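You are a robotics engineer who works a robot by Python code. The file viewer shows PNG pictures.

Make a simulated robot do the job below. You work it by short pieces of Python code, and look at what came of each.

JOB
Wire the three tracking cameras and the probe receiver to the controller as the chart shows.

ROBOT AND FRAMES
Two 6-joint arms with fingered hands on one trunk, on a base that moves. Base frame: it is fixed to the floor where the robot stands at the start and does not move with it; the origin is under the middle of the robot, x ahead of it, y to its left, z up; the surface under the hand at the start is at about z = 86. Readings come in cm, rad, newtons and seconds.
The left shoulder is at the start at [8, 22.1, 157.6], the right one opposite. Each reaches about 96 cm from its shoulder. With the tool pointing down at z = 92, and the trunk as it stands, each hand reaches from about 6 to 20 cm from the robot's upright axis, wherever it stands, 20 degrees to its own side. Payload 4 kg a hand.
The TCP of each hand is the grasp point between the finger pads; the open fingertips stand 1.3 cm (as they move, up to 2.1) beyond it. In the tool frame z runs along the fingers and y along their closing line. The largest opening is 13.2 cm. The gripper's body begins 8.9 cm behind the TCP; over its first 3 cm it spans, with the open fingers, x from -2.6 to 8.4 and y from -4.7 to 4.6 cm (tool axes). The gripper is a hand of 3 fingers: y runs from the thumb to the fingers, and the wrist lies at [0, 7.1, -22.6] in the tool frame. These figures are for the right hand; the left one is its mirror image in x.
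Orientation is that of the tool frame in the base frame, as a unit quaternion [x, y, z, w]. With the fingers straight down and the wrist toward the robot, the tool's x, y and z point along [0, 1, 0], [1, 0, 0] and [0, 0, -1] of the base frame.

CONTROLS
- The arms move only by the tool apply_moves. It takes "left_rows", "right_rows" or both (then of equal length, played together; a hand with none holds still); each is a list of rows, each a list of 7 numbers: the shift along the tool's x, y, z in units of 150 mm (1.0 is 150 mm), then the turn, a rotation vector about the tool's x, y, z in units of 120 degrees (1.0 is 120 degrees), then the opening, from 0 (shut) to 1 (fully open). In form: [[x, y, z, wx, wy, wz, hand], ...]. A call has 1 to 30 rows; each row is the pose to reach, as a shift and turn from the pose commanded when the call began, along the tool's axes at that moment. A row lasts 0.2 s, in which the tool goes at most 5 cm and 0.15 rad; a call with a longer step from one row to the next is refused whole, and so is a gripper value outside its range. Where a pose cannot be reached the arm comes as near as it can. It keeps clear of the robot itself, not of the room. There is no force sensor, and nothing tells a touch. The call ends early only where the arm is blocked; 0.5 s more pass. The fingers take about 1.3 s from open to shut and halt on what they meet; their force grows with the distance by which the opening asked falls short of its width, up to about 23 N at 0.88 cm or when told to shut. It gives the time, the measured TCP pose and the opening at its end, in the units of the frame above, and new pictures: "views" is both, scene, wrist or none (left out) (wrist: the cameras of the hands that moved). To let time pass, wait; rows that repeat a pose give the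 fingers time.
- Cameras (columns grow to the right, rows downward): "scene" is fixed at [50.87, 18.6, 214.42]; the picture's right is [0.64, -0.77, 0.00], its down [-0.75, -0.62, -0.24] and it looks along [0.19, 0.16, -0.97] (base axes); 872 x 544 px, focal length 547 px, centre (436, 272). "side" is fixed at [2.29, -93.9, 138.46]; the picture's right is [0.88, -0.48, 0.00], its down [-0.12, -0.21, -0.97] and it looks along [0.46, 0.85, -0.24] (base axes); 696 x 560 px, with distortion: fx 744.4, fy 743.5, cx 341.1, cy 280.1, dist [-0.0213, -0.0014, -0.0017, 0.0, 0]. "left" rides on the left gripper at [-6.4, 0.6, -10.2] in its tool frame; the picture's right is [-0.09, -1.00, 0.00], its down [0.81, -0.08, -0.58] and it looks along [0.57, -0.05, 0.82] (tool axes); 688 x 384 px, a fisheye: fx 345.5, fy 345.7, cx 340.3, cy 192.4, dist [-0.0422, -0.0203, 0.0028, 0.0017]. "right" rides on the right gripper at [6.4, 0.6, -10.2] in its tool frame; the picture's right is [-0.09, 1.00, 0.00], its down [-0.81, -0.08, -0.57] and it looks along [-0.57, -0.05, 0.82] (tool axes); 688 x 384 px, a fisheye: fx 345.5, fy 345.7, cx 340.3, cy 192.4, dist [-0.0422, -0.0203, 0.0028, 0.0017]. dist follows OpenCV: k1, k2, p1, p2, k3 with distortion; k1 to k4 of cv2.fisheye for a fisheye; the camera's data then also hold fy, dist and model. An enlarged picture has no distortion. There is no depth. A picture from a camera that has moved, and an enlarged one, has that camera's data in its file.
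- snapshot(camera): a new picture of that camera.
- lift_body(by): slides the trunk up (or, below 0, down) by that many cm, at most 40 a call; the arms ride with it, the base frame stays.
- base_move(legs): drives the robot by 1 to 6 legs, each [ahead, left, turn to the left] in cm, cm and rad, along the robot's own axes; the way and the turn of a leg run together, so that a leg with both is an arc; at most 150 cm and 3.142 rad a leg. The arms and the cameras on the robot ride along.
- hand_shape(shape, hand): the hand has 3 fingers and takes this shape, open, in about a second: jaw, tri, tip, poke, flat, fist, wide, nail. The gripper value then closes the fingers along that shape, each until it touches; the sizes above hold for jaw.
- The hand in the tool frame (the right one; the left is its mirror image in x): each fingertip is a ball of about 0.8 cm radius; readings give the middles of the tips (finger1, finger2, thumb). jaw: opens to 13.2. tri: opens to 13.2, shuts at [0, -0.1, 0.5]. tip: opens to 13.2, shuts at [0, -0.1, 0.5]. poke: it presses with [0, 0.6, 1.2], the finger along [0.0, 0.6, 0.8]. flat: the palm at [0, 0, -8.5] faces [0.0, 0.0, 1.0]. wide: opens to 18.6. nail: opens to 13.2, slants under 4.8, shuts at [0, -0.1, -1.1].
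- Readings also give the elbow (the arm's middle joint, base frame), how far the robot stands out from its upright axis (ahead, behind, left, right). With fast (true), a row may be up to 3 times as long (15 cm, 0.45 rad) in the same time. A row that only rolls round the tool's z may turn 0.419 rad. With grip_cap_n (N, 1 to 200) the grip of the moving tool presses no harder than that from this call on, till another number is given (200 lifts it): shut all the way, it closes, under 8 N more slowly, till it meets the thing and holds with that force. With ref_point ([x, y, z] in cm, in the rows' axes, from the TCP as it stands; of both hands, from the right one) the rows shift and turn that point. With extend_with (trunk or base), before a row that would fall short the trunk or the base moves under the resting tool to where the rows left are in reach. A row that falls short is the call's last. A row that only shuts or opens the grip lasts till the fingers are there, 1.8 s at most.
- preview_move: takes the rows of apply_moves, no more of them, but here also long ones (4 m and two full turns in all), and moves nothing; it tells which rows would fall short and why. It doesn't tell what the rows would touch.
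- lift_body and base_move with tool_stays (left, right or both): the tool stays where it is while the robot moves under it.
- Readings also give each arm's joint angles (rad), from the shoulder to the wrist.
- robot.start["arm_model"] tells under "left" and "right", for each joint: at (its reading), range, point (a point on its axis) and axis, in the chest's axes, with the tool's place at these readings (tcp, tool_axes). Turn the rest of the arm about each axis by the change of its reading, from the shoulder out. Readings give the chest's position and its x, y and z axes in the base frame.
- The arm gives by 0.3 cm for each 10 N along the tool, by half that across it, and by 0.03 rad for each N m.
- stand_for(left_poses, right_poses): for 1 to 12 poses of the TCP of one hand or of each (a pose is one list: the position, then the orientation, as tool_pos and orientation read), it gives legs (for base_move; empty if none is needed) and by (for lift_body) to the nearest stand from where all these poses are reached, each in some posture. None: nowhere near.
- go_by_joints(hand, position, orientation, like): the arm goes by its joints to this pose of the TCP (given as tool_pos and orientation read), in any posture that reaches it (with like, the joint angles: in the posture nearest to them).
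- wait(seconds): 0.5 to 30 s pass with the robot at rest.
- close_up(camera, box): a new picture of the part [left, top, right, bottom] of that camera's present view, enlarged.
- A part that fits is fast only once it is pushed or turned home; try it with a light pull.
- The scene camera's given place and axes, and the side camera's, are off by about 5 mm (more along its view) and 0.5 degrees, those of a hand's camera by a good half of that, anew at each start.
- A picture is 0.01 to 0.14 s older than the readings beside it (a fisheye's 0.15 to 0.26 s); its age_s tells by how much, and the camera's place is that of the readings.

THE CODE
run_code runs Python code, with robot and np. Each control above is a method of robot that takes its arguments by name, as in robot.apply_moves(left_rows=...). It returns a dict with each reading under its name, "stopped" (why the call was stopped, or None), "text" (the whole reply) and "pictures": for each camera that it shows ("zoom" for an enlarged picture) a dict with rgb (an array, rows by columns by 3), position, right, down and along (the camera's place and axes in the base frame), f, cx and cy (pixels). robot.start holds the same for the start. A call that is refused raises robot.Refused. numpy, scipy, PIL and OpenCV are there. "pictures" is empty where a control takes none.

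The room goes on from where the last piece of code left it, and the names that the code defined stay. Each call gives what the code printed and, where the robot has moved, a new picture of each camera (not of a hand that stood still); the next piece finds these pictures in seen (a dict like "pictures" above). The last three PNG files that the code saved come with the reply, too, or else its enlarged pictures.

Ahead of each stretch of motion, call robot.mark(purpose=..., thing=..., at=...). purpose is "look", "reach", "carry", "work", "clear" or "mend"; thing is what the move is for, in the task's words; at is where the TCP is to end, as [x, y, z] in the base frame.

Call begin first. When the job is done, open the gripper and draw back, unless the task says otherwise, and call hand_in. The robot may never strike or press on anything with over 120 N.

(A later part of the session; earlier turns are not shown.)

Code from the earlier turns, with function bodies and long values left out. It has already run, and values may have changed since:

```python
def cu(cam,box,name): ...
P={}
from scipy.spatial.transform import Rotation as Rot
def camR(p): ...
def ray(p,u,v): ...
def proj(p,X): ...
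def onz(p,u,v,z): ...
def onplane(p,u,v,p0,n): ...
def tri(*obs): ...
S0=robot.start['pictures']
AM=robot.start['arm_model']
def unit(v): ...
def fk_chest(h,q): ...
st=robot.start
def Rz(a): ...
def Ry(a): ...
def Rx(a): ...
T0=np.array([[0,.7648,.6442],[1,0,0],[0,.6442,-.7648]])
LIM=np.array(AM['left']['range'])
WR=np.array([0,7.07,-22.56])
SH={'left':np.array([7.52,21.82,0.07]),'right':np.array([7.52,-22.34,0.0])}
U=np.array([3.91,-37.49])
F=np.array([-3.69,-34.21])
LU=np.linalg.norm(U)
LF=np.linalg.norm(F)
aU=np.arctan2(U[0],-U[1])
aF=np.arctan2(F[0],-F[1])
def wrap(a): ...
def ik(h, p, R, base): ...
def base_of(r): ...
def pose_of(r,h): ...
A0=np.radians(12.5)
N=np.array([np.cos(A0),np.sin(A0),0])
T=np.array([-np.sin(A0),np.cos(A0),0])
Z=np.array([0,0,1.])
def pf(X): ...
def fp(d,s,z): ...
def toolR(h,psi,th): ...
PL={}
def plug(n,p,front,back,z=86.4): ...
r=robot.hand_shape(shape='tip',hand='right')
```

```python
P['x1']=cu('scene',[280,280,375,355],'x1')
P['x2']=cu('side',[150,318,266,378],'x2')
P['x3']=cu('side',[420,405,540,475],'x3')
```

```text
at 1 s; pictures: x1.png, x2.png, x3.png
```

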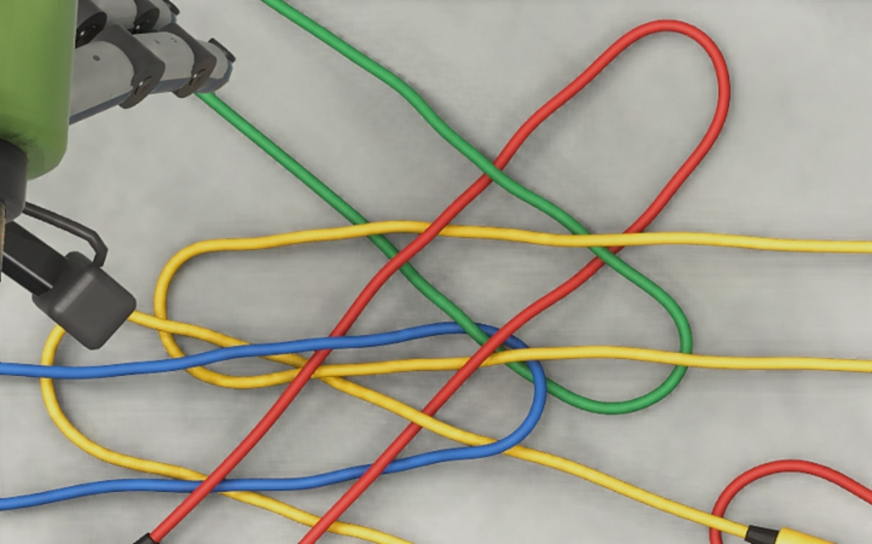

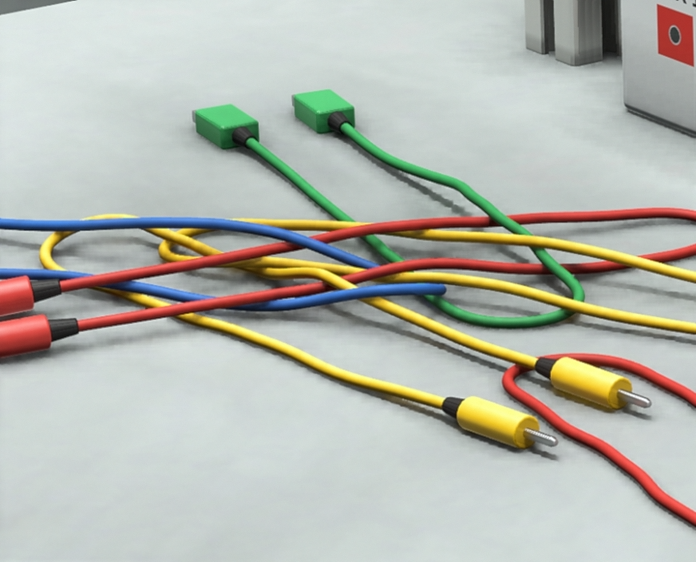

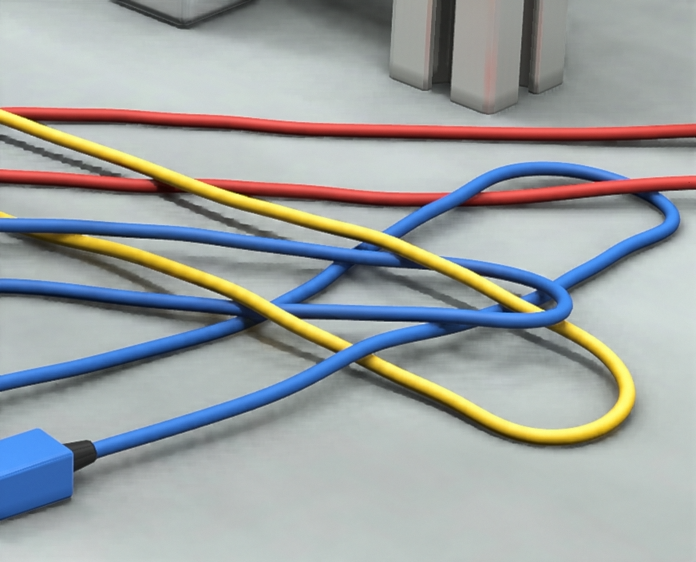

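```python
D0=77.92
# lens B: front centre
X,e=tri((P['z1'],466,210),(P['c_dev'],496,370));print('lensB',pf(X),e)
dl=pf(X)[0]
for uv in [(466,147),(466,273),(430,205),(503,216)]: print(pf(onplane(P['z1'],*uv,N*dl,N)))
print('B corners',[pf(onplane(P['z1'],*uv,N*D0,N)).round(1) for uv in [(347,378),(662,165)]])
print('A corners',[pf(onplane(P['z1'],*uv,N*D0,N)).round(1) for uv in [(26,27),(33,290),(295,362)]])
print('ctl',[pf(onplane(P['s_dev'],*uv,N*D0,N)).round(1) for uv in [(137,335),(139,465)]],[pf(onplane(P['s_dev2'],*uv,N*D0,N)).round(1) for uv in [(360,378),(355,516),(304,130),(441,163),(435,289)]])
print('patch B DATA',[pf(onplane(P['z1'],*uv,N*D0,N)).round(2) for uv in [(437,325),(479,334),(480,391),(438,382),(445,341),(470,346),(471,375),(446,370)]])
print('patch LINK',[pf(onplane(P['z8'],*uv,N*D0,N)).round(2) for uv in [(304,53),(368,70),(365,139),(301,121),(314,79),(353,90),(352,112),(313,101)]])
for h,s,z in [('left',5,89.75),('right',55,102.8),('right',5,89.75)]:
    for d in (76,88,100):
        R=toolR(h,A0,np.radians(16));pose=list(fp(d,s,z))+list(Rot.from_matrix(R).as_quat())
        try:
            r=robot.stand_for(**{h+'_poses':[pose]});print(h,s,d,r['text'])
        except Exception as ex: print(ex)
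```

```text
lensB [ 76.764  28.251 108.67 ] [0.154, 0.154]
[ 76.764  27.961 110.946]
[ 76.764  28.045 106.468]
[ 76.764  30.041 108.596]
[ 76.764  25.949 108.806]
B corners [array([ 77.9,  36.7, 101. ]), array([ 77.9,  18.9, 111.4])]
A corners [array([ 77.9,  57.5, 111.6]), array([ 77.9,  57.7, 100.9]), array([ 77.9,  39.9, 101. ])]
ctl [array([77.9, 49.5, 94.7]), array([77.9, 49.7, 86.1])] [array([ 77.9, -12.1,  94.5]), array([ 77.9, -12.1,  86.2]), array([ 77.9,  -7.3, 108. ]), array([ 77.9, -17.1, 108. ]), array([ 77.9, -17.1, 100.9])]
patch B DATA [array([ 77.92,  31.22, 103.91]), array([ 77.92,  28.81, 103.98]), array([ 77.92,  28.79, 101.92]), array([ 77.92,  31.21, 101.82]), array([ 77.92,  30.77, 103.4 ]), array([ 77.92,  29.33, 103.46]), array([ 77.92,  29.29, 102.41]), array([ 77.92,  30.73, 102.34])]
patch LINK [array([ 77.92, -10.9 , 103.88]), array([ 77.92, -13.3 , 103.88]), array([ 77.92, -13.29, 101.82]), array([ 77.92, -10.89, 101.82]), array([ 77.92, -11.31, 103.18]), array([ 77.92, -12.78, 103.17]), array([ 77.92, -12.77, 102.51]), array([ 77.92, -11.31, 102.52])]
left 5 76 legs: [[7.5, 0.0, 0.0]]
by: -30.0
left 5 88 legs: [[22.5, 0.0, 0.0]]
by: -20.0
left 5 100 legs: [[22.5, 0.0, 0.0], [0.0, 0.0, -0.262]]
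by: -30.0
right 55 76 legs: [[0.0, 45.0, 0.0], [0.0, 0.0, 1.047]]
by: 0.0
right 55 88 legs: [[0.0, 45.0, 0.0], [0.0, 0.0, 1.571]]
by: -10.0
right 55 100 legs: [[7.5, 45.0, 0.0], [0.0, 0.0, 1.047]]
by: -20.0
right 5 76 legs: [[22.5, 15.0, 0.0]]
by: -20.0
right 5 88 legs: [[22.5, 22.5, 0.0], [0.0, 0.0, 0.262]]
by: -20.0
right 5 100 legs: [[22.5, 30.0, 0.0], [0.0, 0.0, 0.262]]
by: -40.0
at 1 s; pictures: scene, side
```

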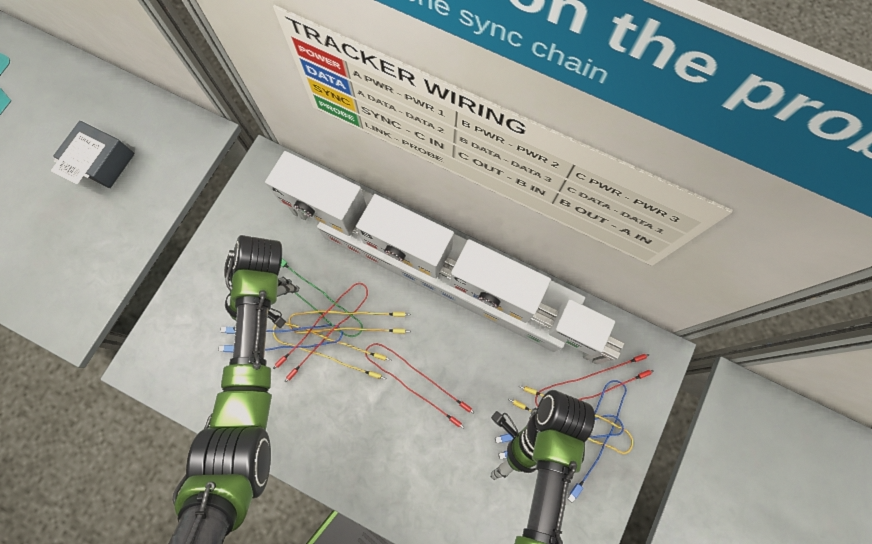

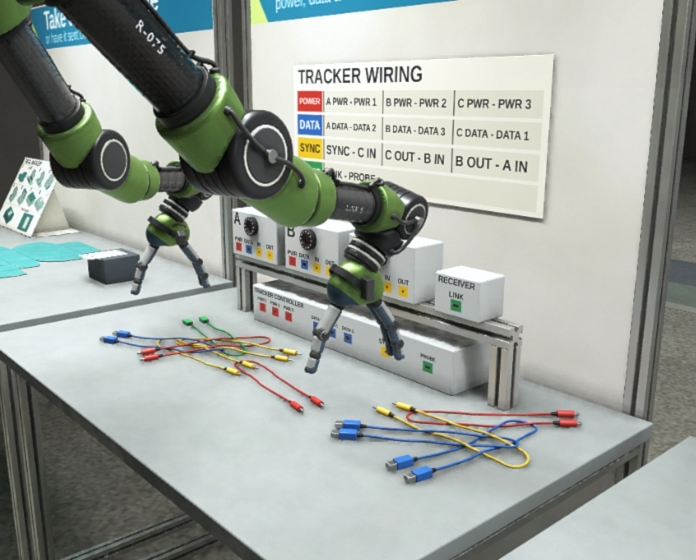

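```python
for z in (10,20,30): print(z,[onz(S0['scene'],*uv,z).round(1) for uv in [(335,510),(305,544),(400,543)]])
SO={'APWR':55.7,'ADATA':51.5,'AIN':47.3,'AOUT':43.1,'BPWR':34.5,'BDATA':30.25,'BIN':26.05,'BOUT':21.85,'CPWR':13.45,'CDATA':9.25,'CIN':5.05,'COUT':0.87,'LINK':-11.85}
SO={k:fp(D0,v,102.8) for k,v in SO.items()}
for k,v in {'PWR1':46.4,'PWR2':41.35,'PWR3':36.3,'DATA1':26.3,'DATA2':21.3,'DATA3':16.3,'SYNC':5.2,'PROBE':-5.8}.items(): SO[k]=fp(D0,v,89.75)
TH=np.radians(16)
def mkbase(d,s,z,hd=A0): p=fp(d,s,0);return (p[0],p[1],hd,z)
def mg(h,p,R,b):
    o=ik(h,p,R,b)
    return '   --      ' if not o else '%5.2f/%5.2f'%(o[0][1],o[1][1])
bs=[mkbase(*x) for x in [(8,22,152),(10,22,152),(12,22,157),(10,22,145),(10,5,152),(12,5,157),(12,0,145)]]
for n,(p,psi) in PL.items():
    if n[-1]=='b': continue
    for h in ['left','right']: print(n.ljust(6),h[0],' | '.join(mg(h,p,toolR(h,psi,TH),b) for b in bs))
for n,p in SO.items():
    for h in ['left','right']: print(n.ljust(6),h[0],' | '.join(mg(h,p-2.2*N,toolR(h,A0,TH),b) for b in bs))
```

```text
10 [array([ 2.6, 24.3, 10. ]), array([-12.,  25.,  10.]), array([ 8.9,  0. , 10. ])]
20 [array([ 4.9, 24. , 20. ]), array([-8.9, 24.6, 20. ]), array([11.,  1., 20.])]
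30 [array([ 7.3, 23.7, 30. ]), array([-5.8, 24.3, 30. ]), array([13. ,  1.9, 30. ])]
RMa    l  0.66/ 0.05 |  0.73/ 0.07 |  0.54/ 0.18 |  0.70/ 0.00 |  0.30/-0.26 |  0.35/-0.23 |  0.18/-0.21
RMa    r -0.12/-0.27 | -0.15/-0.27 |  0.00/-0.28 | -0.37/-0.37 | -0.01/-0.04 |  0.18/-0.05 | -0.21/-0.21
Y1a    l  0.79/ 0.18 |  0.87/ 0.19 |  0.72/ 0.28 |  0.88/ 0.12 |  0.45/-0.16 |  0.48/-0.14 |  0.27/-0.27
Y1a    r    --       |    --       |    --       |    --       |    --       |    --       |    --      
Y2a    l  0.62/-0.05 |  0.65/-0.03 |  0.75/ 0.04 |  0.59/-0.07 | -0.07/-0.05 | -0.13/ 0.00 | -0.08/ 0.04
Y2a    r    --       |  0.10/-0.18 |    --       | -0.21/-0.21 |    --       |    --       |    --      
RLa    l  0.02/ 0.02 |  0.01/ 0.01 |  0.13/ 0.13 | -0.17/-0.17 | -0.14/-0.14 |  0.00/-0.01 | -0.36/-0.36
RLa    r  0.47/ 0.36 |  0.43/ 0.33 |  0.53/ 0.41 |  0.28/ 0.25 |    --       |    --       |    --      
YRa    l    --       |    --       |    --       |    --       |    --       |    --       |    --      
YRa    r  0.46/ 0.35 |  0.46/ 0.34 |  0.59/ 0.42 |  0.32/ 0.27 |  0.01/ 0.09 |  0.09/ 0.16 | -0.05/-0.06
RRa    l    --       |    --       |    --       |    --       |    --       |    --       |    --      
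RRa    r    --       |    --       |    --       |    --       |    --       |    --       |    --      
B1a    l    --       |    --       |    --       |    --       |    --       |    --       |  0.09/ 0.09
B1a    r  0.58/ 0.47 |  0.55/ 0.47 |  0.64/ 0.48 |  0.40/ 0.40 |  0.65/ 0.41 |  0.76/ 0.46 |  0.40/ 0.32
B2a    l    --       |    --       |    --       |    --       |    --       |    --       |  0.51/ 0.47
B2a    r  0.16/ 0.16 |  0.12/ 0.12 |  0.25/ 0.24 | -0.07/-0.07 |  0.22/ 0.22 |  0.32/ 0.32 |  0.11/ 0.11
Ga     l    --       |  0.18/ 0.03 |    --       | -0.09/-0.09 |    --       |    --       |  0.22/ 0.22
Ga     r    --       |    --       |    --       |    --       |    --       |    --       |    --      
BLa    l -0.20/-0.20 | -0.21/-0.21 | -0.06/-0.08 | -0.41/-0.41 | -0.03/-0.03 |  0.12/ 0.08 | -0.15/-0.15
BLa    r  0.10/ 0.10 |  0.24/ 0.24 |    --       |  0.63/ 0.13 |    --       |    --       |    --      
APWR   l  0.52/ 0.40 |  0.50/ 0.39 |  0.59/ 0.40 |  0.35/ 0.35 |  0.73/ 0.28 |  0.83/ 0.30 |  0.62/ 0.21
APWR   r    --       |    --       |    --       |    --       |    --       |    --       |    --      
ADATA  l  0.47/ 0.42 |  0.45/ 0.42 |  0.53/ 0.42 |  0.30/ 0.30 |  0.67/ 0.31 |  0.76/ 0.32 |  0.56/ 0.25
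ADATA  r    --       |    --       |    --       |    --       |    --       |    --       |    --      
AIN    l  0.42/ 0.42 |  0.40/ 0.40 |  0.48/ 0.44 |  0.26/ 0.26 |  0.61/ 0.34 |  0.71/ 0.35 |  0.51/ 0.28
AIN    r    --       |    --       |    --       |    --       |    --       |    --       |    --      
AOUT   l  0.38/ 0.38 |  0.35/ 0.35 |  0.43/ 0.43 |  0.21/ 0.21 |  0.55/ 0.36 |  0.65/ 0.37 |  0.45/ 0.32
AOUT   r    --       |    --       |    --       |    --       |    --       |    --       |    --      
BPWR   l  0.30/ 0.30 |  0.27/ 0.27 |  0.34/ 0.34 |  0.14/ 0.14 |  0.45/ 0.42 |  0.53/ 0.42 |  0.34/ 0.34
BPWR   r    --       |  0.04/ 0.04 |    --       |  0.12/ 0.12 |    --       |    --       |    --      
BDATA  l  0.27/ 0.27 |  0.24/ 0.24 |  0.30/ 0.30 |  0.11/ 0.11 |  0.40/ 0.40 |  0.48/ 0.44 |  0.29/ 0.29
BDATA  r  0.22/ 0.22 |  0.23/ 0.23 |  0.31/ 0.31 |  0.08/ 0.08 |    --       |    --       |    --      
BIN    l  0.25/ 0.25 |  0.21/ 0.21 |  0.28/ 0.28 |  0.08/ 0.08 |  0.35/ 0.35 |  0.43/ 0.43 |  0.24/ 0.24
BIN    r  0.26/ 0.26 |  0.20/ 0.20 |  0.27/ 0.27 |  0.06/ 0.06 |    --       |    --       |    --      
BOUT   l  0.25/ 0.25 |  0.20/ 0.20 |  0.27/ 0.27 |  0.07/ 0.07 |  0.31/ 0.31 |  0.38/ 0.38 |  0.20/ 0.20
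BOUT   r  0.24/ 0.24 |  0.20/ 0.20 |  0.27/ 0.27 |  0.07/ 0.07 |    --       |    --       |    --      
CPWR   l  0.25/ 0.25 |  0.23/ 0.23 |  0.30/ 0.30 |  0.08/ 0.08 |  0.24/ 0.24 |  0.31/ 0.31 |  0.12/ 0.12
CPWR   r  0.27/ 0.27 |  0.23/ 0.23 |  0.30/ 0.30 |  0.10/ 0.10 |  0.23/ 0.23 |  0.31/ 0.31 |  0.07/ 0.07
CDATA  l    --       |  0.10/ 0.10 |    --       |  0.11/ 0.11 |  0.21/ 0.21 |  0.28/ 0.28 |  0.08/ 0.08
CDATA  r  0.29/ 0.29 |  0.26/ 0.26 |  0.33/ 0.33 |  0.13/ 0.13 |  0.20/ 0.20 |  0.27/ 0.27 |  0.03/ 0.03
CIN    l    --       |    --       |    --       |  0.05/ 0.05 |  0.20/ 0.20 |  0.27/ 0.27 |  0.05/ 0.05
CIN    r  0.33/ 0.33 |  0.30/ 0.30 |  0.37/ 0.37 |  0.17/ 0.17 |  0.20/ 0.20 |  0.27/ 0.27 |  0.02/ 0.02
COUT   l    --       |    --       |    --       |    --       |  0.20/ 0.20 |  0.27/ 0.27 |  0.03/ 0.03
COUT   r  0.37/ 0.37 |  0.34/ 0.34 |  0.42/ 0.42 |  0.21/ 0.21 |  0.21/ 0.21 |  0.28/ 0.28 |  0.03/ 0.03
LINK   l    --       |    --       |    --       |    --       |    --       |    --       |  0.05/ 0.05
LINK   r  0.51/ 0.40 |  0.49/ 0.40 |  0.58/ 0.40 |  0.35/ 0.35 |  0.30/ 0.30 |  0.37/ 0.37 |  0.09/ 0.09
PWR1   l  0.60/ 0.47 |  0.67/ 0.47 |  0.58/ 0.50 |  0.51/ 0.44 |  0.63/ 0.42 |  0.50/ 0.48 |  0.79/ 0.33
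PWR1   r    --       |    --       |    --       |    --       |    --       |    --       |    --      
PWR2   l  0.55/ 0.48 |  0.62/ 0.47 |  0.54/ 0.50 |  0.46/ 0.46 |  0.69/ 0.44 |  0.56/ 0.48 |  0.72/ 0.36
PWR2   r    --       |    --       |    --       |    --       |    --       |    --       |    --      
PWR3   l  0.48/ 0.48 |  0.57/ 0.47 |  0.47/ 0.47 |  0.41/ 0.41 |  0.71/ 0.45 |  0.59/ 0.49 |  0.65/ 0.39
PWR3   r    --       |    --       |    --       |    --       |    --       |    --       |    --      
DATA1  l  0.14/ 0.14 |  0.35/ 0.35 |  0.11/ 0.11 |  0.34/ 0.34 |  0.64/ 0.47 |  0.56/ 0.50 |  0.51/ 0.44
DATA1  r    --       |    --       |    --       |  0.33/ 0.33 |    --       |    --       |    --      
DATA2  l    --       |  0.04/ 0.04 |    --       |  0.34/ 0.34 |  0.59/ 0.47 |  0.50/ 0.49 |  0.45/ 0.45
DATA2  r    --       |  0.12/ 0.12 |    --       |  0.34/ 0.34 |    --       |    --       |    --      
DATA3  l    --       |    --       |    --       |  0.29/ 0.29 |  0.55/ 0.47 |  0.40/ 0.40 |  0.40/ 0.40
DATA3  r  0.19/ 0.19 |  0.38/ 0.38 |  0.16/ 0.16 |  0.35/ 0.35 |    --       |    --       |    --      
SYNC   l    --       |    --       |    --       |    --       |  0.13/ 0.13 |    --       |  0.31/ 0.31
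SYNC   r  0.51/ 0.48 |  0.59/ 0.47 |  0.50/ 0.49 |  0.42/ 0.42 |  0.02/ 0.02 |    --       |  0.31/ 0.31
PROBE  l    --       |    --       |    --       |    --       |    --       |    --       |  0.31/ 0.31
PROBE  r  0.61/ 0.47 |  0.71/ 0.46 |  0.60/ 0.49 |  0.54/ 0.43 |  0.53/ 0.47 |  0.37/ 0.37 |  0.31/ 0.31
at 1 s; pictures: none, as the robot has not moved
```

```python
def margin(h,poses,b,br=0):
    m=9
    for p,R in poses:
        o=ik(h,p,R,b)
        if not o: return -9
        m=min(m,o[br][1])
    return m
def pickpose(h,n): p,psi=PL[n];return p,toolR(h,psi,TH)
def inspose(h,n): return SO[n]-2.2*N,toolR(h,A0,TH)
def best(h,poses,br=0,top=3,ds=(6,10,13,16),zs=(142,147,152,157.6),hds=(0,)):
    res=[]
    for d in ds:
        for s in range(-15,50,5):
            for z in zs:
                for hd in hds:
                    res.append((round(float(margin(h,poses,mkbase(d,s,z,A0+hd),br)),2),d,s,z,hd))
    res.sort(reverse=True);return res[:top]
jobs=[('RL',['PWR1','APWR']),('RM',['PWR2','BPWR']),('RR',['PWR3','CPWR']),('BL',['DATA1','DATA2','ADATA']),('B1',['DATA2','BDATA']),('B2',['DATA3','CDATA']),('Y1',['AIN','BOUT']),('Y2',['COUT','BIN']),('YR',['SYNC','CIN']),('G',['PROBE','LINK'])]
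for c,ss in jobs:
    for h in ['left','right']:
        for br in (0,1):
            b=best(h,[pickpose(h,c+'a'),pickpose(h,c+'b')]+[inspose(h,s) for s in ss],br)
            if b[0][0]>0: print(c,h,br,b)
```

```text
RL left 0 [(0.36, 16, 35, 157.6, 0), (0.35, 13, 35, 157.6, 0), (0.33, 16, 40, 157.6, 0)]
RL left 1 [(0.36, 16, 35, 157.6, 0), (0.35, 13, 35, 157.6, 0), (0.33, 16, 40, 157.6, 0)]
RL right 0 [(0.17, 13, 45, 152, 0), (0.17, 6, 45, 142, 0), (0.15, 16, 40, 152, 0)]
RL right 1 [(0.17, 13, 45, 152, 0), (0.17, 6, 45, 142, 0), (0.15, 16, 40, 152, 0)]
RM left 0 [(0.47, 13, 10, 157.6, 0), (0.46, 16, 5, 157.6, 0), (0.44, 16, 10, 157.6, 0)]
RM left 1 [(0.28, 16, -15, 157.6, 0), (0.27, 16, 25, 157.6, 0), (0.26, 13, 25, 157.6, 0)]
RM right 0 [(0.08, 13, 45, 157.6, 0), (0.06, 16, 45, 157.6, 0), (0.01, 16, 40, 157.6, 0)]
BL left 0 [(0.21, 16, -5, 157.6, 0), (0.17, 13, -5, 157.6, 0), (0.16, 10, 0, 157.6, 0)]
BL left 1 [(0.18, 16, -5, 157.6, 0), (0.13, 16, 0, 157.6, 0), (0.13, 13, -10, 152, 0)]
BL right 0 [(0.27, 13, 45, 157.6, 0), (0.24, 16, 40, 157.6, 0), (0.22, 10, 45, 157.6, 0)]
BL right 1 [(0.06, 16, 40, 157.6, 0), (0.06, 16, 35, 152, 0), (0.03, 16, 35, 147, 0)]
B1 left 0 [(0.35, 16, -5, 157.6, 0), (0.31, 16, 5, 152, 0), (0.29, 13, 0, 152, 0)]
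B1 left 1 [(0.31, 16, 5, 152, 0), (0.31, 16, -5, 157.6, 0), (0.29, 13, 0, 152, 0)]
B1 right 0 [(0.31, 13, 40, 157.6, 0), (0.31, 6, 40, 152, 0), (0.29, 6, 35, 152, 0)]
B1 right 1 [(0.31, 13, 40, 157.6, 0), (0.31, 6, 40, 152, 0), (0.29, 6, 35, 152, 0)]
B2 left 0 [(0.44, 16, -15, 157.6, 0), (0.39, 13, -15, 157.6, 0), (0.38, 10, -15, 152, 0)]
B2 left 1 [(0.44, 16, -15, 157.6, 0), (0.39, 13, -15, 157.6, 0), (0.38, 10, -15, 152, 0)]
B2 right 0 [(0.21, 16, 25, 157.6, 0), (0.19, 16, 20, 157.6, 0), (0.14, 10, 25, 152, 0)]
B2 right 1 [(0.18, 16, 20, 157.6, 0), (0.14, 10, 25, 152, 0), (0.13, 16, 25, 157.6, 0)]
Y1 left 0 [(0.49, 6, 5, 157.6, 0), (0.45, 6, 10, 157.6, 0), (0.43, 6, 15, 157.6, 0)]
Y1 left 1 [(0.34, 10, 25, 157.6, 0), (0.28, 13, 30, 157.6, 0), (0.28, 6, 20, 157.6, 0)]
Y1 right 0 [(0.14, 16, 45, 157.6, 0), (0.13, 16, 40, 157.6, 0), (0.05, 10, 45, 152, 0)]
Y2 left 0 [(0.48, 6, -15, 157.6, 0), (0.41, 10, -15, 157.6, 0), (0.38, 6, -10, 157.6, 0)]
Y2 left 1 [(0.39, 6, -15, 157.6, 0), (0.37, 10, -15, 157.6, 0), (0.35, 13, -15, 157.6, 0)]
Y2 right 0 [(0.08, 6, 45, 157.6, 0), (0.04, 16, 25, 157.6, 0), (0.03, 10, 35, 157.6, 0)]
YR right 0 [(0.5, 16, 35, 157.6, 0), (0.48, 13, 40, 152, 0), (0.47, 13, 30, 157.6, 0)]
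YR right 1 [(0.44, 16, 30, 157.6, 0), (0.44, 13, 30, 157.6, 0), (0.42, 16, 35, 157.6, 0)]
G left 0 [(0.09, 16, 0, 152, 0), (0.06, 13, 0, 147, 0), (0.04, 10, 0, 142, 0)]
G left 1 [(0.09, 16, 0, 152, 0), (0.06, 13, 0, 147, 0), (0.04, 10, 0, 142, 0)]
G right 0 [(0.75, 16, 45, 152, 0), (0.68, 16, 40, 152, 0), (0.68, 10, 45, 147, 0)]
G right 1 [(0.32, 16, 30, 147, 0), (0.32, 13, 30, 147, 0), (0.3, 13, 35, 152, 0)]
at 1 s; pictures: none, as the robot has not moved
```

```python
from scipy.spatial.transform import Slerp
from scipy.interpolate import PchipInterpolator,CubicSpline
def fk(h,q,base):
    sg=1 if h=='left' else -1
    B=Rz(base[2]);c=np.array([base[0],base[1],base[3]])+B@np.array([0.68,-0.1,0])
    A=Rz(sg*q[0]);e=SH[h]+A@Ry(-q[1])@np.array([U[0],0,U[1]])
    A2=A@Ry(-(q[1]+q[3]));w=e+A2@np.array([F[0],0,F[1]])
    R=B@A2@Rz(sg*q[4])@Ry(-q[5])@Rz(sg*q[6])@T0
    return c+B@w-R@WR,R
class G: pass
g=G();g.r=r0=None
def upd(r,reset=()):
    g.r=r
    for h in reset: g.cmd[h]=pose_of(r,h)
g.r=robot.start;g.cmd={};g.op={'left':1.,'right':1.}
g.cmd['left']=(np.array([44.25,59.38,98.51]),pose_of(st,'left')[1]);g.cmd['right']=(np.array([56.84,1.31,98.62]),pose_of(st,'right')[1])
def rows_of(h,path):
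    p0,R0=g.cmd[h]
    return [list(map(float,np.r_[R0.T@(p-p0)/15,Rot.from_matrix(R0.T@R).as_rotvec()/np.radians(120),np.clip(o,0,1)])) for p,R,o in path]
def play(paths,views=None,**kw):
    n=max(len(v) for v in paths.values())
    paths={h:list(v)+[v[-1]]*(n-len(v)) for h,v in paths.items()}
    k=int(np.ceil(n/30));cuts=np.linspace(0,n,k+1).round().astype(int)
    for a,b in zip(cuts[:-1],cuts[1:]):
        args={h+'_rows':rows_of(h,v[a:b]) for h,v in paths.items()}
        if views and b==n: args['views']=views
        r=robot.apply_moves(**args,**kw);g.r=r
        for h,v in paths.items(): g.cmd[h]=(v[b-1][0].copy(),v[b-1][1].copy());g.op[h]=v[b-1][2]
        bad=r['stopped']
        for h in paths:
            p,R=pose_of(r,h);e=p-g.cmd[h][0];er=Rot.from_matrix(R@g.cmd[h][1].T).as_rotvec()
            print(h,'t',r['time_s'],'at',pf(p).round(2),'err',pf(e).round(2),'rot',pf(er).round(3),'open',r[h+'_opening'])
            if np.linalg.norm(e)>1.5 or np.linalg.norm(er)>0.08: bad=bad or 'off'
        if bad:
            print('STOPPED',bad);print(r['text'])
            for h in paths: g.cmd[h]=pose_of(r,h)
            raise RuntimeError('stopped')
    return r
def ease(t): return t*t*(3-2*t)
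def resample(dense,vmax=4.3,wmax=0.135,ramp=3):
    # dense list of (p,R,o) -> rows with a soft start and end
    c=[0]
    for a,b in zip(dense[:-1],dense[1:]):
        c.append(c[-1]+max(np.linalg.norm(b[0]-a[0])/vmax,Rot.from_matrix(a[1].T@b[1]).magnitude()/wmax,abs(b[2]-a[2])/0.14,1e-6))
    c=np.array(c);L=c[-1];n=max(1,int(np.ceil(L)))
    while True:
        w=np.minimum(1,np.minimum(np.arange(1,n+1),np.arange(n,0,-1))/ramp)
        if w.sum()>=L: break
        n+=1
    s=np.cumsum(w)/w.sum()*L
    sl=Slerp(c,Rot.from_matrix([d[1] for d in dense]));ps=np.array([d[0] for d in dense]);os_=[d[2] for d in dense]
    s=np.minimum(s,L)
    return [(np.array([np.interp(x,c,ps[:,i]) for i in range(3)]),sl(x).as_matrix(),float(np.interp(x,c,os_))) for x in s]
def curq(h): return np.array(g.r[h+'_joint angles'])
def nearq(h,p,R,b,q):
    o=ik(h,p,R,b)
    if not o: return None,-9
    return min(o,key=lambda x:np.abs(x[0]-q)[4:].sum())
def jpath(h,q1,o1,b=None,n=60):
    b=b or base_of(g.r);p0,R0=g.cmd[h];q0,_=nearq(h,p0,R0,b,curq(h))
    return [(*fk(h,q0+(q1-q0)*t,b),g.op[h]+(o1-g.op[h])*min(1,t*1.3)) for t in np.linspace(0,1,n)]
def check(h,path,b=None,q=None):
    b=b or base_of(g.r);q=curq(h) if q is None else q;ms=[];jump=0
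    for p,R,o in path:
        q2,m=nearq(h,p,R,b,q);ms.append(m)
        if q2 is not None: jump=max(jump,np.abs(q2-q).max());q=q2
    return np.round(ms,2),round(jump,2),q
b1=mkbase(15,35,157.67)
p,R=pickpose('left','RLb')
qL=ik('left',p+Z*13,R,b1)[0];print(qL,ik('left',p+Z*5,R,b1)[0],ik('left',p,R,b1)[0])
qR=np.array([0.15,-0.85,0,2.3,0.28,-1.4,0.2])
print(pf(fk('right',qR,b1)[0]))
pl=resample(jpath('left',qL[0],0.2));pr=resample(jpath('right',qR,0.2))
print(len(pl),len(pr));print(np.array([x[0] for x in pl]).round(0).T);print(np.array([x[0] for x in pr]).round(0).T)
print(check('left',pl));print(check('right',pr))
print(robot.preview_move(left_rows=rows_of('left',pl))['text']);print(robot.preview_move(right_rows=rows_of('right',pr))['text'])
```

```text
(array([-0.35 , -0.159,  0.   ,  1.866,  0.751, -1.82 ,  1.92 ]), np.float64(0.18704959926577813)) (array([-0.35 , -0.14 ,  0.   ,  1.614,  0.725, -1.647,  1.761]), np.float64(0.35974663959374187)) (array([-0.35 , -0.102,  0.   ,  1.426,  0.723, -1.535,  1.661]), np.float64(0.47261906471826576))
[ 41.55   13.606 101.145]
18 14
[[45. 47. 50. 52. 53. 54. 54. 54. 52. 51. 49. 46. 44. 41. 37. 34. 32. 31.]
 [58. 57. 53. 50. 46. 42. 38. 34. 30. 26. 22. 19. 16. 13. 10.  8.  6.  6.]
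 [98. 98. 97. 96. 96. 95. 95. 95. 95. 95. 95. 96. 96. 97. 97. 98. 99. 99.]]
[[ 57.  56.  55.  53.  50.  47.  44.  40.  37.  34.  31.  29.  27.  26.]
 [  1.  -1.  -4.  -6.  -9. -12. -14. -16. -18. -19. -20. -20. -21. -21.]
 [ 98.  95.  93.  90.  88.  87.  87.  88.  89.  92.  94.  98. 100. 101.]]
(array([0.02, 0.03, 0.04, 0.05, 0.06, 0.07, 0.09, 0.1 , 0.11, 0.12, 0.13, 0.14, 0.15, 0.16, 0.17, 0.18, 0.18, 0.19]), np.float64(0.19), array([-0.35 , -0.159,  0.   ,  1.866,  0.751, -1.82 ,  1.92 ]))
(array([0.03, 0.06, 0.11, 0.15, 0.21, 0.26, 0.31, 0.37, 0.42, 0.47, 0.52, 0.39, 0.31, 0.27]), np.float64(0.16), array([ 0.15, -0.85,  0.  ,  2.3 ,  0.28, -1.4 ,  0.2 ]))
every row is in reach
left fingertips at the last pose, as now bent (base frame): [[33.4, 12.6, 98.6], [31.1, 13.1, 99.3], [28.6, -1.6, 99.0]]
every row is in reach
right fingertips at the last pose, as now bent (base frame): [[31.7, -23.4, 105.7], [30.8, -25.6, 105.0], [21.5, -17.6, 96.3]]
at 1 s; pictures: scene, side
```

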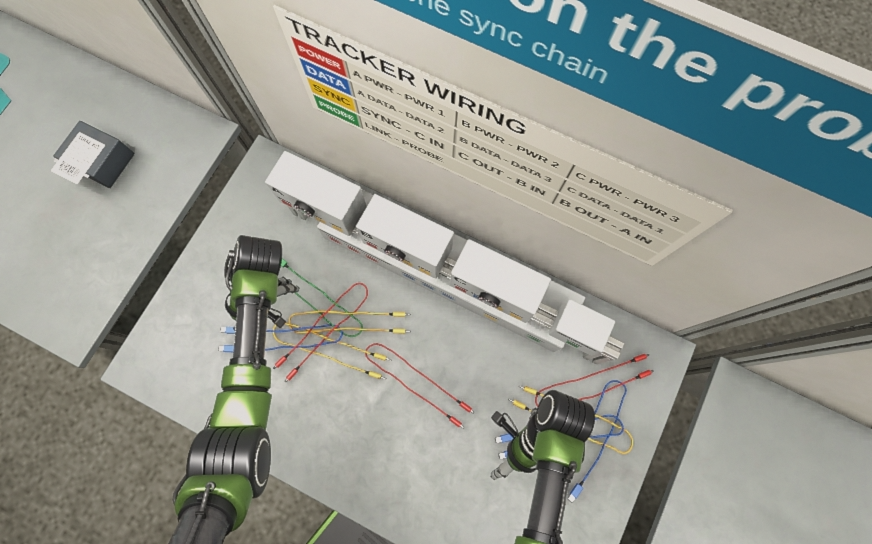

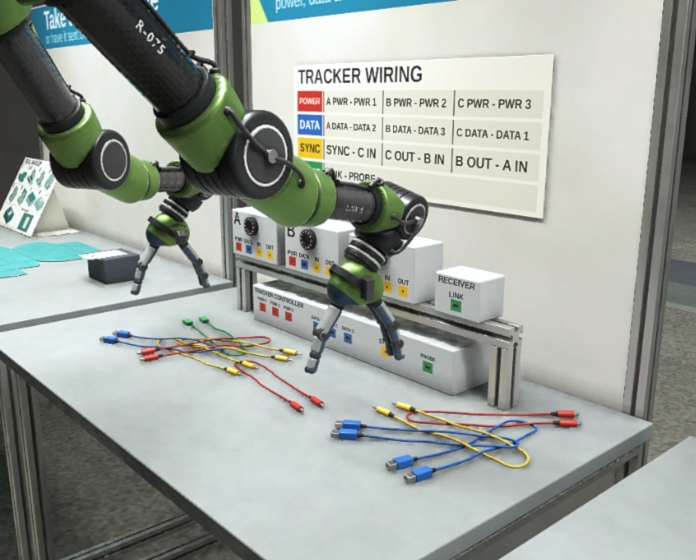

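```python
def solve_w(h,p,qw,b,q):
    q=q.copy();q[4:]=qw
    for it in range(30):
        e=p-fk(h,q,b)[0]
        if np.linalg.norm(e)<1e-3: break
        J=np.zeros((3,3))
        for k,i in enumerate((0,1,3)):
            dq=q.copy();dq[i]+=1e-4;J[:,k]=(fk(h,dq,b)[0]-(p-e))/1e-4
        s=np.linalg.solve(J.T@J+0.5*np.eye(3),J.T@e);q[[0,1,3]]+=np.clip(s,-.2,.2)
    return q
def curve(pts,n=80,rad=4.):
    # polyline with rounded corners, evenly sampled
    pts=[np.array(p,float) for p in pts];out=[pts[0]]
    for i in range(1,len(pts)-1):
        a,b,c=pts[i-1:i+2];la=np.linalg.norm(b-a);lc=np.linalg.norm(c-b)
        r_=min(rad,la*(0.8 if i==1 else .5),lc*(0.8 if i==len(pts)-2 else .5))
        A=b+(a-b)/la*r_;C=b+(c-b)/lc*r_
        out+=[(1-t)**2*A+2*t*(1-t)*b+t*t*C for t in np.linspace(0,1,9)]
    out.append(pts[-1]);out=np.array(out);c=np.r_[0,np.cumsum(np.linalg.norm(np.diff(out,axis=0),axis=1)+1e-9)]
    s=np.linspace(0,c[-1],n)
    return np.stack([np.interp(s,c,out[:,i]) for i in range(3)],1),s
def wpath(h,via,R1,o1=None,b=None,br=None,hold0=0.,hold1=0.,rad=4.,orange=(0,.8),start=None,q1=None):
    # TCP along via; wrist joints blended between hold0 cm after the start and hold1 cm before the end
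    b=b or base_of(g.r);p0,R0=g.cmd[h] if start is None else start;o0=g.op[h];o1=o0 if o1 is None else o1
    ps,s=curve([p0]+list(via),rad=rad);L=s[-1]
    i0=int(np.searchsorted(s,hold0));i1=int(min(len(s)-1,np.searchsorted(s,L-hold1)))
    q0,_=nearq(h,ps[i0],R0,b,curq(h))
    if br is None: br=0 if q0[5]<0 else 1
    q1=ik(h,ps[i1],R1,b)[br][0];q=q0;out=[]
    for i,(p,x) in enumerate(zip(ps,s)):
        o=o0+(o1-o0)*np.clip((x/L-orange[0])/(orange[1]-orange[0]),0,1)
        if i<=i0: R=R0
        elif i>=i1: R=R1
        else:
            t=(i-i0)/(i1-i0);q=solve_w(h,p,q0[4:]+(q1[4:]-q0[4:])*t,b,q);R=fk(h,q,b)[1]
        out.append((p,R,o))
    return out
def spath(h,via,R1=None,o1=None,hold0=0.,hold1=0.,rad=4.,orange=(0,.8)):
    p0,R0=g.cmd[h];R1=R0 if R1 is None else R1;o0=g.op[h];o1=o0 if o1 is None else o1
    ps,s=curve([p0]+list(via),rad=rad);L=s[-1];w=Rot.from_matrix(R0.T@R1).as_rotvec()
    return [(p,R0@Rot.from_rotvec(w*np.clip((x-hold0)/(L-hold0-hold1),0,1)).as_matrix(),o0+(o1-o0)*np.clip((x/L-orange[0])/(orange[1]-orange[0]),0,1)) for p,x in zip(ps,s)]
def show(h,path,b=None):
    m,j,q=check(h,path,b)
    print(h,len(path),'rows; min margin',m.min(),'jump',j,'q end',q.round(2),'tilt max',round(max(np.degrees(np.arccos(-x[1][2,2])) for x in path)),'zmin',round(min(x[0][2] for x in path),1))
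b0=base_of(g.r)
p,R=pickpose('left','RLb')
for dz in (7,10):
    print([round(float(margin('left',[(p+Z*dz,R)],tuple(np.array(b0)*(1-t)+np.array(b1)*t))),2) for t in np.linspace(0,1,8)])
pR,RR_=fk('right',qR,b0)
pr=resample(wpath('right',[pR],RR_,0.2));show('right',pr)
pl=resample(wpath('left',[p+Z*7],R,0.2));show('left',pl)
```

```text
[-0.1, -0.12, -0.1, -0.05, 0.01, 0.1, 0.21, 0.32]
[-0.2, -0.2, -0.18, -0.13, -0.06, 0.03, 0.14, 0.25]
right 22 rows; min margin -0.71 jump 0.24 q end [ 0.15 -0.85  0.    2.3   0.28 -1.4   0.2 ] tilt max 42 zmin 98.6
left 15 rows; min margin -0.1 jump 0.15 q end [ 0.78  0.3   0.    1.14  0.34 -2.11  0.93] tilt max 16 zmin 93.4
at 1 s; pictures: none, as the robot has not moved
```

```python
print(check('right',pr)[0]);
for x in pr[::3]: print(x[0].round(0),[o[0].round(2) for o in ik('right',x[0],x[1],b0)][:1])
def lean(R,ang):
    a=R@np.array([0,-.644,.765]);ax=unit(np.cross(a,-Z));return Rot.from_rotvec(ax*ang).as_matrix()@R
for ang in (0.2,0.3):
    print([round(float(margin('left',[(p+Z*8,lean(R,ang))],tuple(np.array(b0)*(1-t)+np.array(b1)*t))),2) for t in np.linspace(0,1,8)])
```

```text
[ 0.02 -0.06 -0.12 -0.29 -0.42 -0.51 -0.59 -0.64 -0.68 -0.71 -0.71 -0.66 -0.6  -0.52 -0.42 -0.3  -0.15  0.01  0.19  0.25  0.26  0.27]
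[56.  1. 99.] [array([-0.39,  0.78,  0.  ,  0.51,  0.27, -1.98,  0.42])]
[49. -4. 99.] [array([-0.33,  0.65,  0.  ,  0.68,  0.36, -2.3 ,  0.54])]
[ 39. -12. 100.] [array([-0.21,  0.31,  0.  ,  1.18,  0.55, -2.59,  0.76])]
[ 29. -19. 101.] [array([ 0.05,  0.02,  0.  ,  1.52,  0.74, -2.72,  0.95])]
[ 27. -21. 101.] [array([ 0.13, -0.18,  0.  ,  1.87,  0.56, -2.6 ,  0.75])]
[ 27. -21. 101.] [array([ 0.14, -0.41,  0.  ,  2.15,  0.37, -2.3 ,  0.51])]
[ 27. -21. 101.] [array([ 0.14, -0.68,  0.  ,  2.3 ,  0.28, -1.81,  0.32])]
[ 26. -21. 101.] [array([ 0.15, -0.85,  0.  ,  2.3 ,  0.28, -1.4 ,  0.2 ])]
[-0.03, -0.03, 0.0, 0.05, 0.12, 0.2, 0.28, 0.37]
[0.04, 0.05, 0.07, 0.12, 0.18, 0.26, 0.33, 0.4]
at 1 s; pictures: none, as the robot has not moved
```

```python
from scipy.ndimage import gaussian_filter1d,maximum_filter1d
def wpath(h,via,R1,o1=None,b=None,br=None,hold0=0.,hold1=0.,rad=4.,orange=(0,.8),m6=0.1):
    b=b or base_of(g.r);p0,R0=g.cmd[h];o0=g.op[h];o1=o0 if o1 is None else o1
    ps,s=curve([p0]+list(via),rad=rad);L=s[-1];n=len(s)
    i0=int(np.searchsorted(s,hold0));i1=int(min(n-1,np.searchsorted(s,L-hold1)))
    q0,_=nearq(h,ps[i0],R0,b,curq(h))
    if br is None: br=0 if q0[5]<0 else 1
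    q1=ik(h,ps[i1],R1,b)[br][0]
    Rs=[R0 if i<=i0 else R1 if i>=i1 else fk(h,q0+(q1-q0)*(i-i0)/(i1-i0),b)[1] for i in range(n)]
    # lean a little where the wrist would pass its limit
    need=np.zeros(n)
    for i in range(n):
        while need[i]<0.7:
            o=ik(h,ps[i],lean(Rs[i],need[i]),b)
            if not o or abs(o[0][0][5])<2.007-m6: break
            need[i]+=0.02
    need=gaussian_filter1d(maximum_filter1d(need,9),3)*np.clip(np.minimum(np.arange(n),np.arange(n)[::-1])/8,0,1)
    return [(ps[i],lean(Rs[i],need[i]),o0+(o1-o0)*np.clip((s[i]/L-orange[0])/(orange[1]-orange[0]),0,1)) for i in range(n)]
pr=resample(wpath('right',[pR],RR_,0.2));show('right',pr);print(check('right',pr)[0])
pl=resample(wpath('left',[p+Z*9],lean(R,0.33),0.2));show('left',pl);print(check('left',pl)[0])
print(robot.preview_move(left_rows=rows_of('left',pl))['text']);print(robot.preview_move(right_rows=rows_of('right',pr))['text'])
```

```text
right 14 rows; min margin -0.02 jump 0.23 q end [ 0.15 -0.85  0.    2.3   0.28 -1.4   0.2 ] tilt max 42 zmin 98.6
[-0.01 -0.02  0.01  0.07  0.12  0.12  0.13  0.14  0.15  0.18  0.3   0.3   0.27  0.27]
left 17 rows; min margin 0.02 jump 0.15 q end [ 0.7   0.09  0.    1.53  0.22 -1.98  0.98] tilt max 28 zmin 95.4
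[0.02 0.03 0.06 0.1  0.11 0.11 0.12 0.12 0.12 0.12 0.12 0.12 0.12 0.12 0.08 0.04 0.03]
every row is in reach
left fingertips at the last pose, as now bent (base frame): [[37.0, 56.4, 97.2], [34.7, 56.3, 97.6], [35.6, 42.2, 92.9]]
right hand would fall short: row 1, 2, 3, 4, 5, 6, 7, 8, 9, 10, 11, 12, 13, 14 (row 1: joint 5 at its end (1 is at the shoulder); short by 0.4 cm and 0.035 rad; another posture of the arm reaches the last pose; with extend_with the robot looks for a place from which the rows are in reach)
right fingertips at the last pose, as now bent (base frame): [[31.7, -23.4, 105.7], [30.8, -25.6, 105.0], [21.5, -17.6, 96.3]]
at 1 s; pictures: scene, side
```

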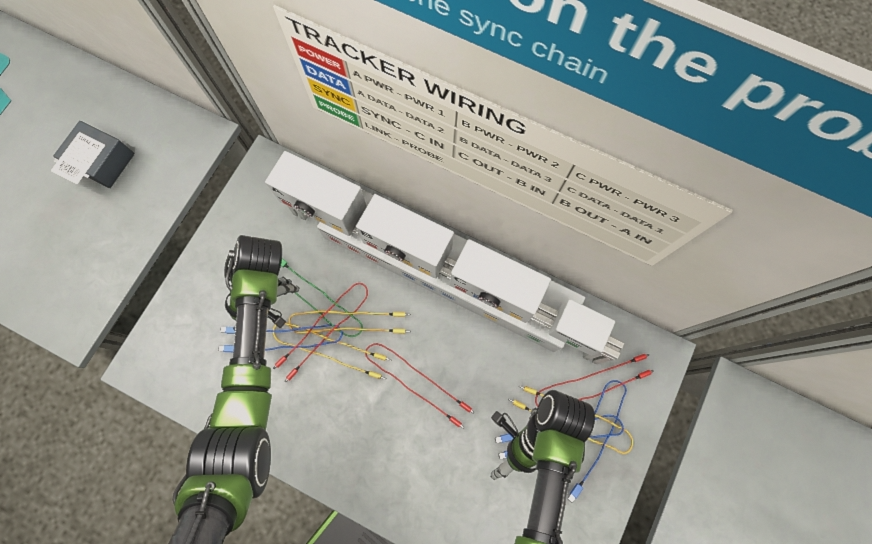

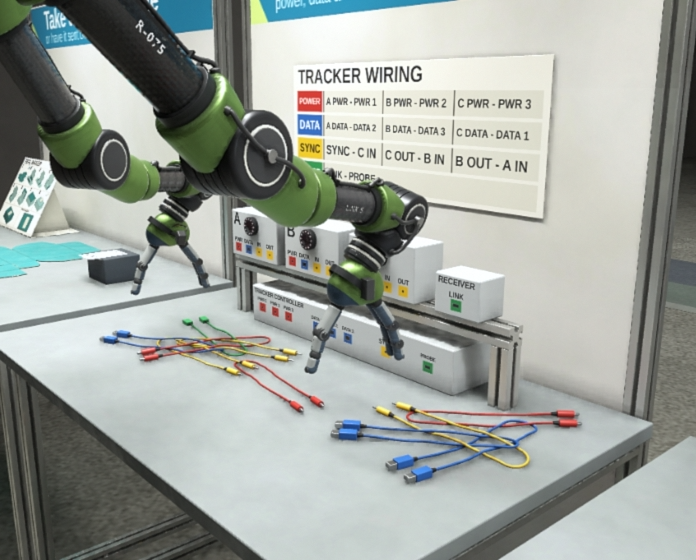

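```python
c0=g.cmd['right'];
g.cmd['right']=(c0[0]+np.array([-1,-.5,0.]),lean(c0[1],0.13))
d_=wpath('right',[pR],RR_,0.2);g.cmd['right']=c0
pr=resample([(c0[0],c0[1],1.)]+d_);show('right',pr);print(check('right',pr)[0])
pl=resample(wpath('left',[p+Z*8],lean(R,0.42),0.2));show('left',pl);print(check('left',pl)[0])
t1=robot.preview_move(left_rows=rows_of('left',pl))['text'];t2=robot.preview_move(right_rows=rows_of('right',pr))['text'];print(t1);print(t2)
if t1.startswith('every') and t2.startswith('every'):
    robot.mark(purpose='reach',thing='plug of the left red power cable',at=list(map(float,pl[-1][0])))
    r=play({'left':pl,'right':pr});print(r['text'])
```

```text
right 14 rows; min margin -0.02 jump 0.24 q end [ 0.15 -0.85  0.    2.3   0.28 -1.4   0.2 ] tilt max 42 zmin 98.6
[-0.01 -0.02 -0.    0.06  0.12  0.12  0.13  0.14  0.15  0.22  0.34  0.3   0.27  0.27]
left 16 rows; min margin 0.02 jump 0.16 q end [ 0.68  0.04  0.    1.55  0.17 -1.88  0.99] tilt max 28 zmin 94.4
[0.02 0.03 0.07 0.11 0.11 0.12 0.12 0.12 0.13 0.13 0.13 0.13 0.12 0.12 0.12 0.13]
every row is in reach
left fingertips at the last pose, as now bent (base frame): [[37.0, 56.2, 96.8], [34.6, 56.1, 97.1], [35.7, 42.4, 91.3]]
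right hand would fall short: row 1, 2, 3, 4, 5, 6, 7, 8, 9, 10, 11, 12, 13, 14 (row 1: joint 5 at its end (1 is at the shoulder); short by 0.4 cm and 0.035 rad; another posture of the arm reaches the last pose; with extend_with the robot looks for a place from which the rows are in reach)
right fingertips at the last pose, as now bent (base frame): [[31.7, -23.4, 105.7], [30.8, -25.6, 105.0], [21.5, -17.6, 96.3]]
at 1 s; pictures: scene, side
```

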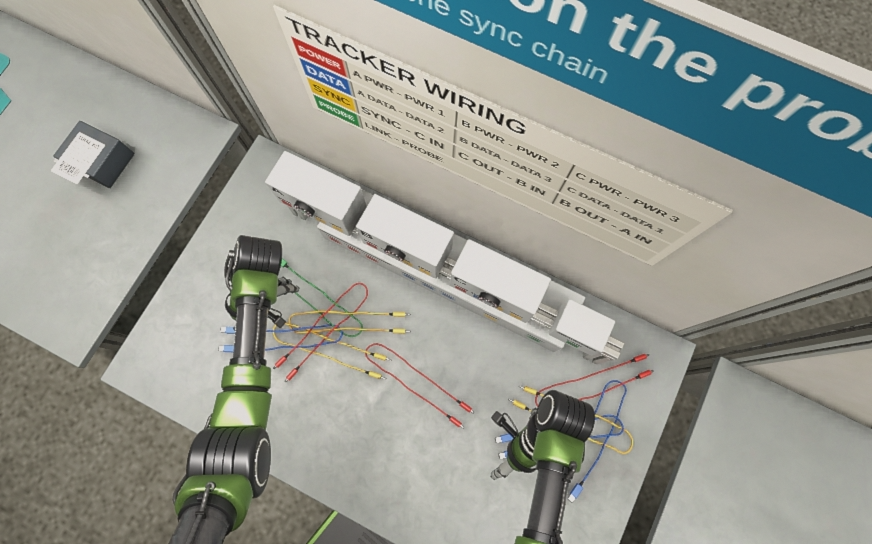

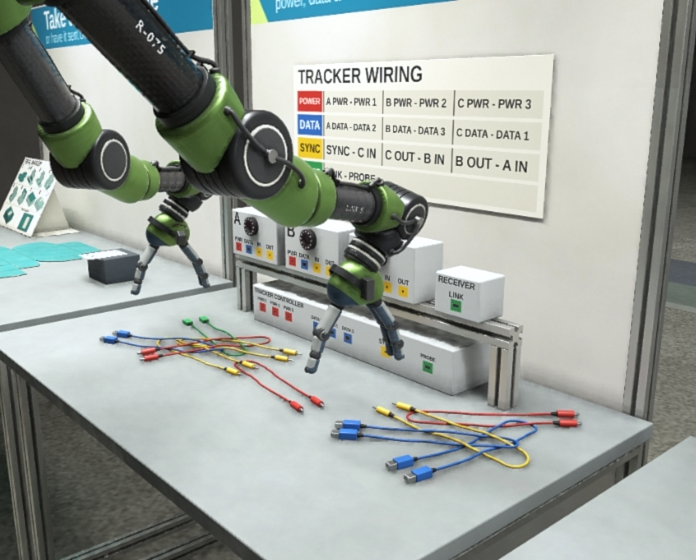

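```python
d_=jpath('right',qR,0.2);n=len(d_)
d_=[(x[0]+Z*8.5*np.sin(np.pi*i/(n-1))**1.6,x[1],x[2]) for i,x in enumerate(d_)]
pr=resample(d_);show('right',pr);print(check('right',pr)[0],[round(x[0][2]) for x in pr])
t2=robot.preview_move(right_rows=rows_of('right',pr))['text'];print(t2)
if t2.startswith('every'):
    robot.mark(purpose='reach',thing='plug of the left red power cable',at=list(map(float,pl[-1][0])))
    r=play({'left':pl,'right':pr});print(r['text'])
```

```text
right 12 rows; min margin 0.01 jump 0.27 q end [ 0.15 -0.85  0.    2.3   0.28 -1.4   0.2 ] tilt max 42 zmin 94.8
[0.02 0.03 0.01 0.01 0.02 0.07 0.14 0.26 0.39 0.38 0.31 0.27] [98, 96, 95, 95, 95, 96, 96, 96, 96, 98, 100, 101]
every row is in reach
right fingertips at the last pose, as now bent (base frame): [[31.7, -23.4, 105.7], [30.8, -25.6, 105.0], [21.5, -17.6, 96.3]]
left t 5.1 at [45.62 40.27 94.39] err [-0.15 -0.08 -0.01] rot [ 0.001 -0.001  0.   ] open 2.6
right t 5.1 at [ 20.95 -26.21 101.22] err [-0.31 -0.02  0.08] rot [-0.002 -0.    -0.001] open 2.68
time_s: 5.1
left_tool_pos: [35.82, 49.19, 94.39]
left_orientation: [-0.01, 0.978, 0.198, -0.068]
left_opening: 2.6
left_shape: jaw
left_fingertips: [[-1.24, 2.21, 0.61], [1.14, 2.27, 0.7], [0.02, -2.12, 0.38]]
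left_joint angles: [0.675, 0.042, 0.0, 1.569, 0.169, -1.881, 0.991]
left_elbow: [12.4, 25.43, 120.51]
right_tool_pos: [26.13, -21.05, 101.22]
right_orientation: [0.801, 0.479, 0.295, 0.205]
right_opening: 2.68
right_shape: tip
right_fingertips: [[1.22, 2.08, 0.5], [-1.13, 2.23, 0.58], [0.01, -2.2, 0.38]]
right_joint angles: [0.161, -0.855, 0.0, 2.306, 0.279, -1.4, 0.19]
right_elbow: [-17.54, -18.05, 130.36]
left joints allow a turn about the tool's z of: [0.175, -1.92]
right joints allow a turn about the tool's z of: [0.0, -2.618]
trunk travel left (down, up): [-82.9, 1.1]
robot x, y, heading: [-0.14, 0.4, 0.001]
stands out: [46.4, 29.0, 53.5, 30.2]
chest position: [0.1, -0.08, 157.52]
chest axes: [[1.0, 0.0, -0.0005], [0.0, 1.0, -0.0006], [0.0005, 0.0006, 1.0]]
at 5 s; pictures: scene, right, left, side
```

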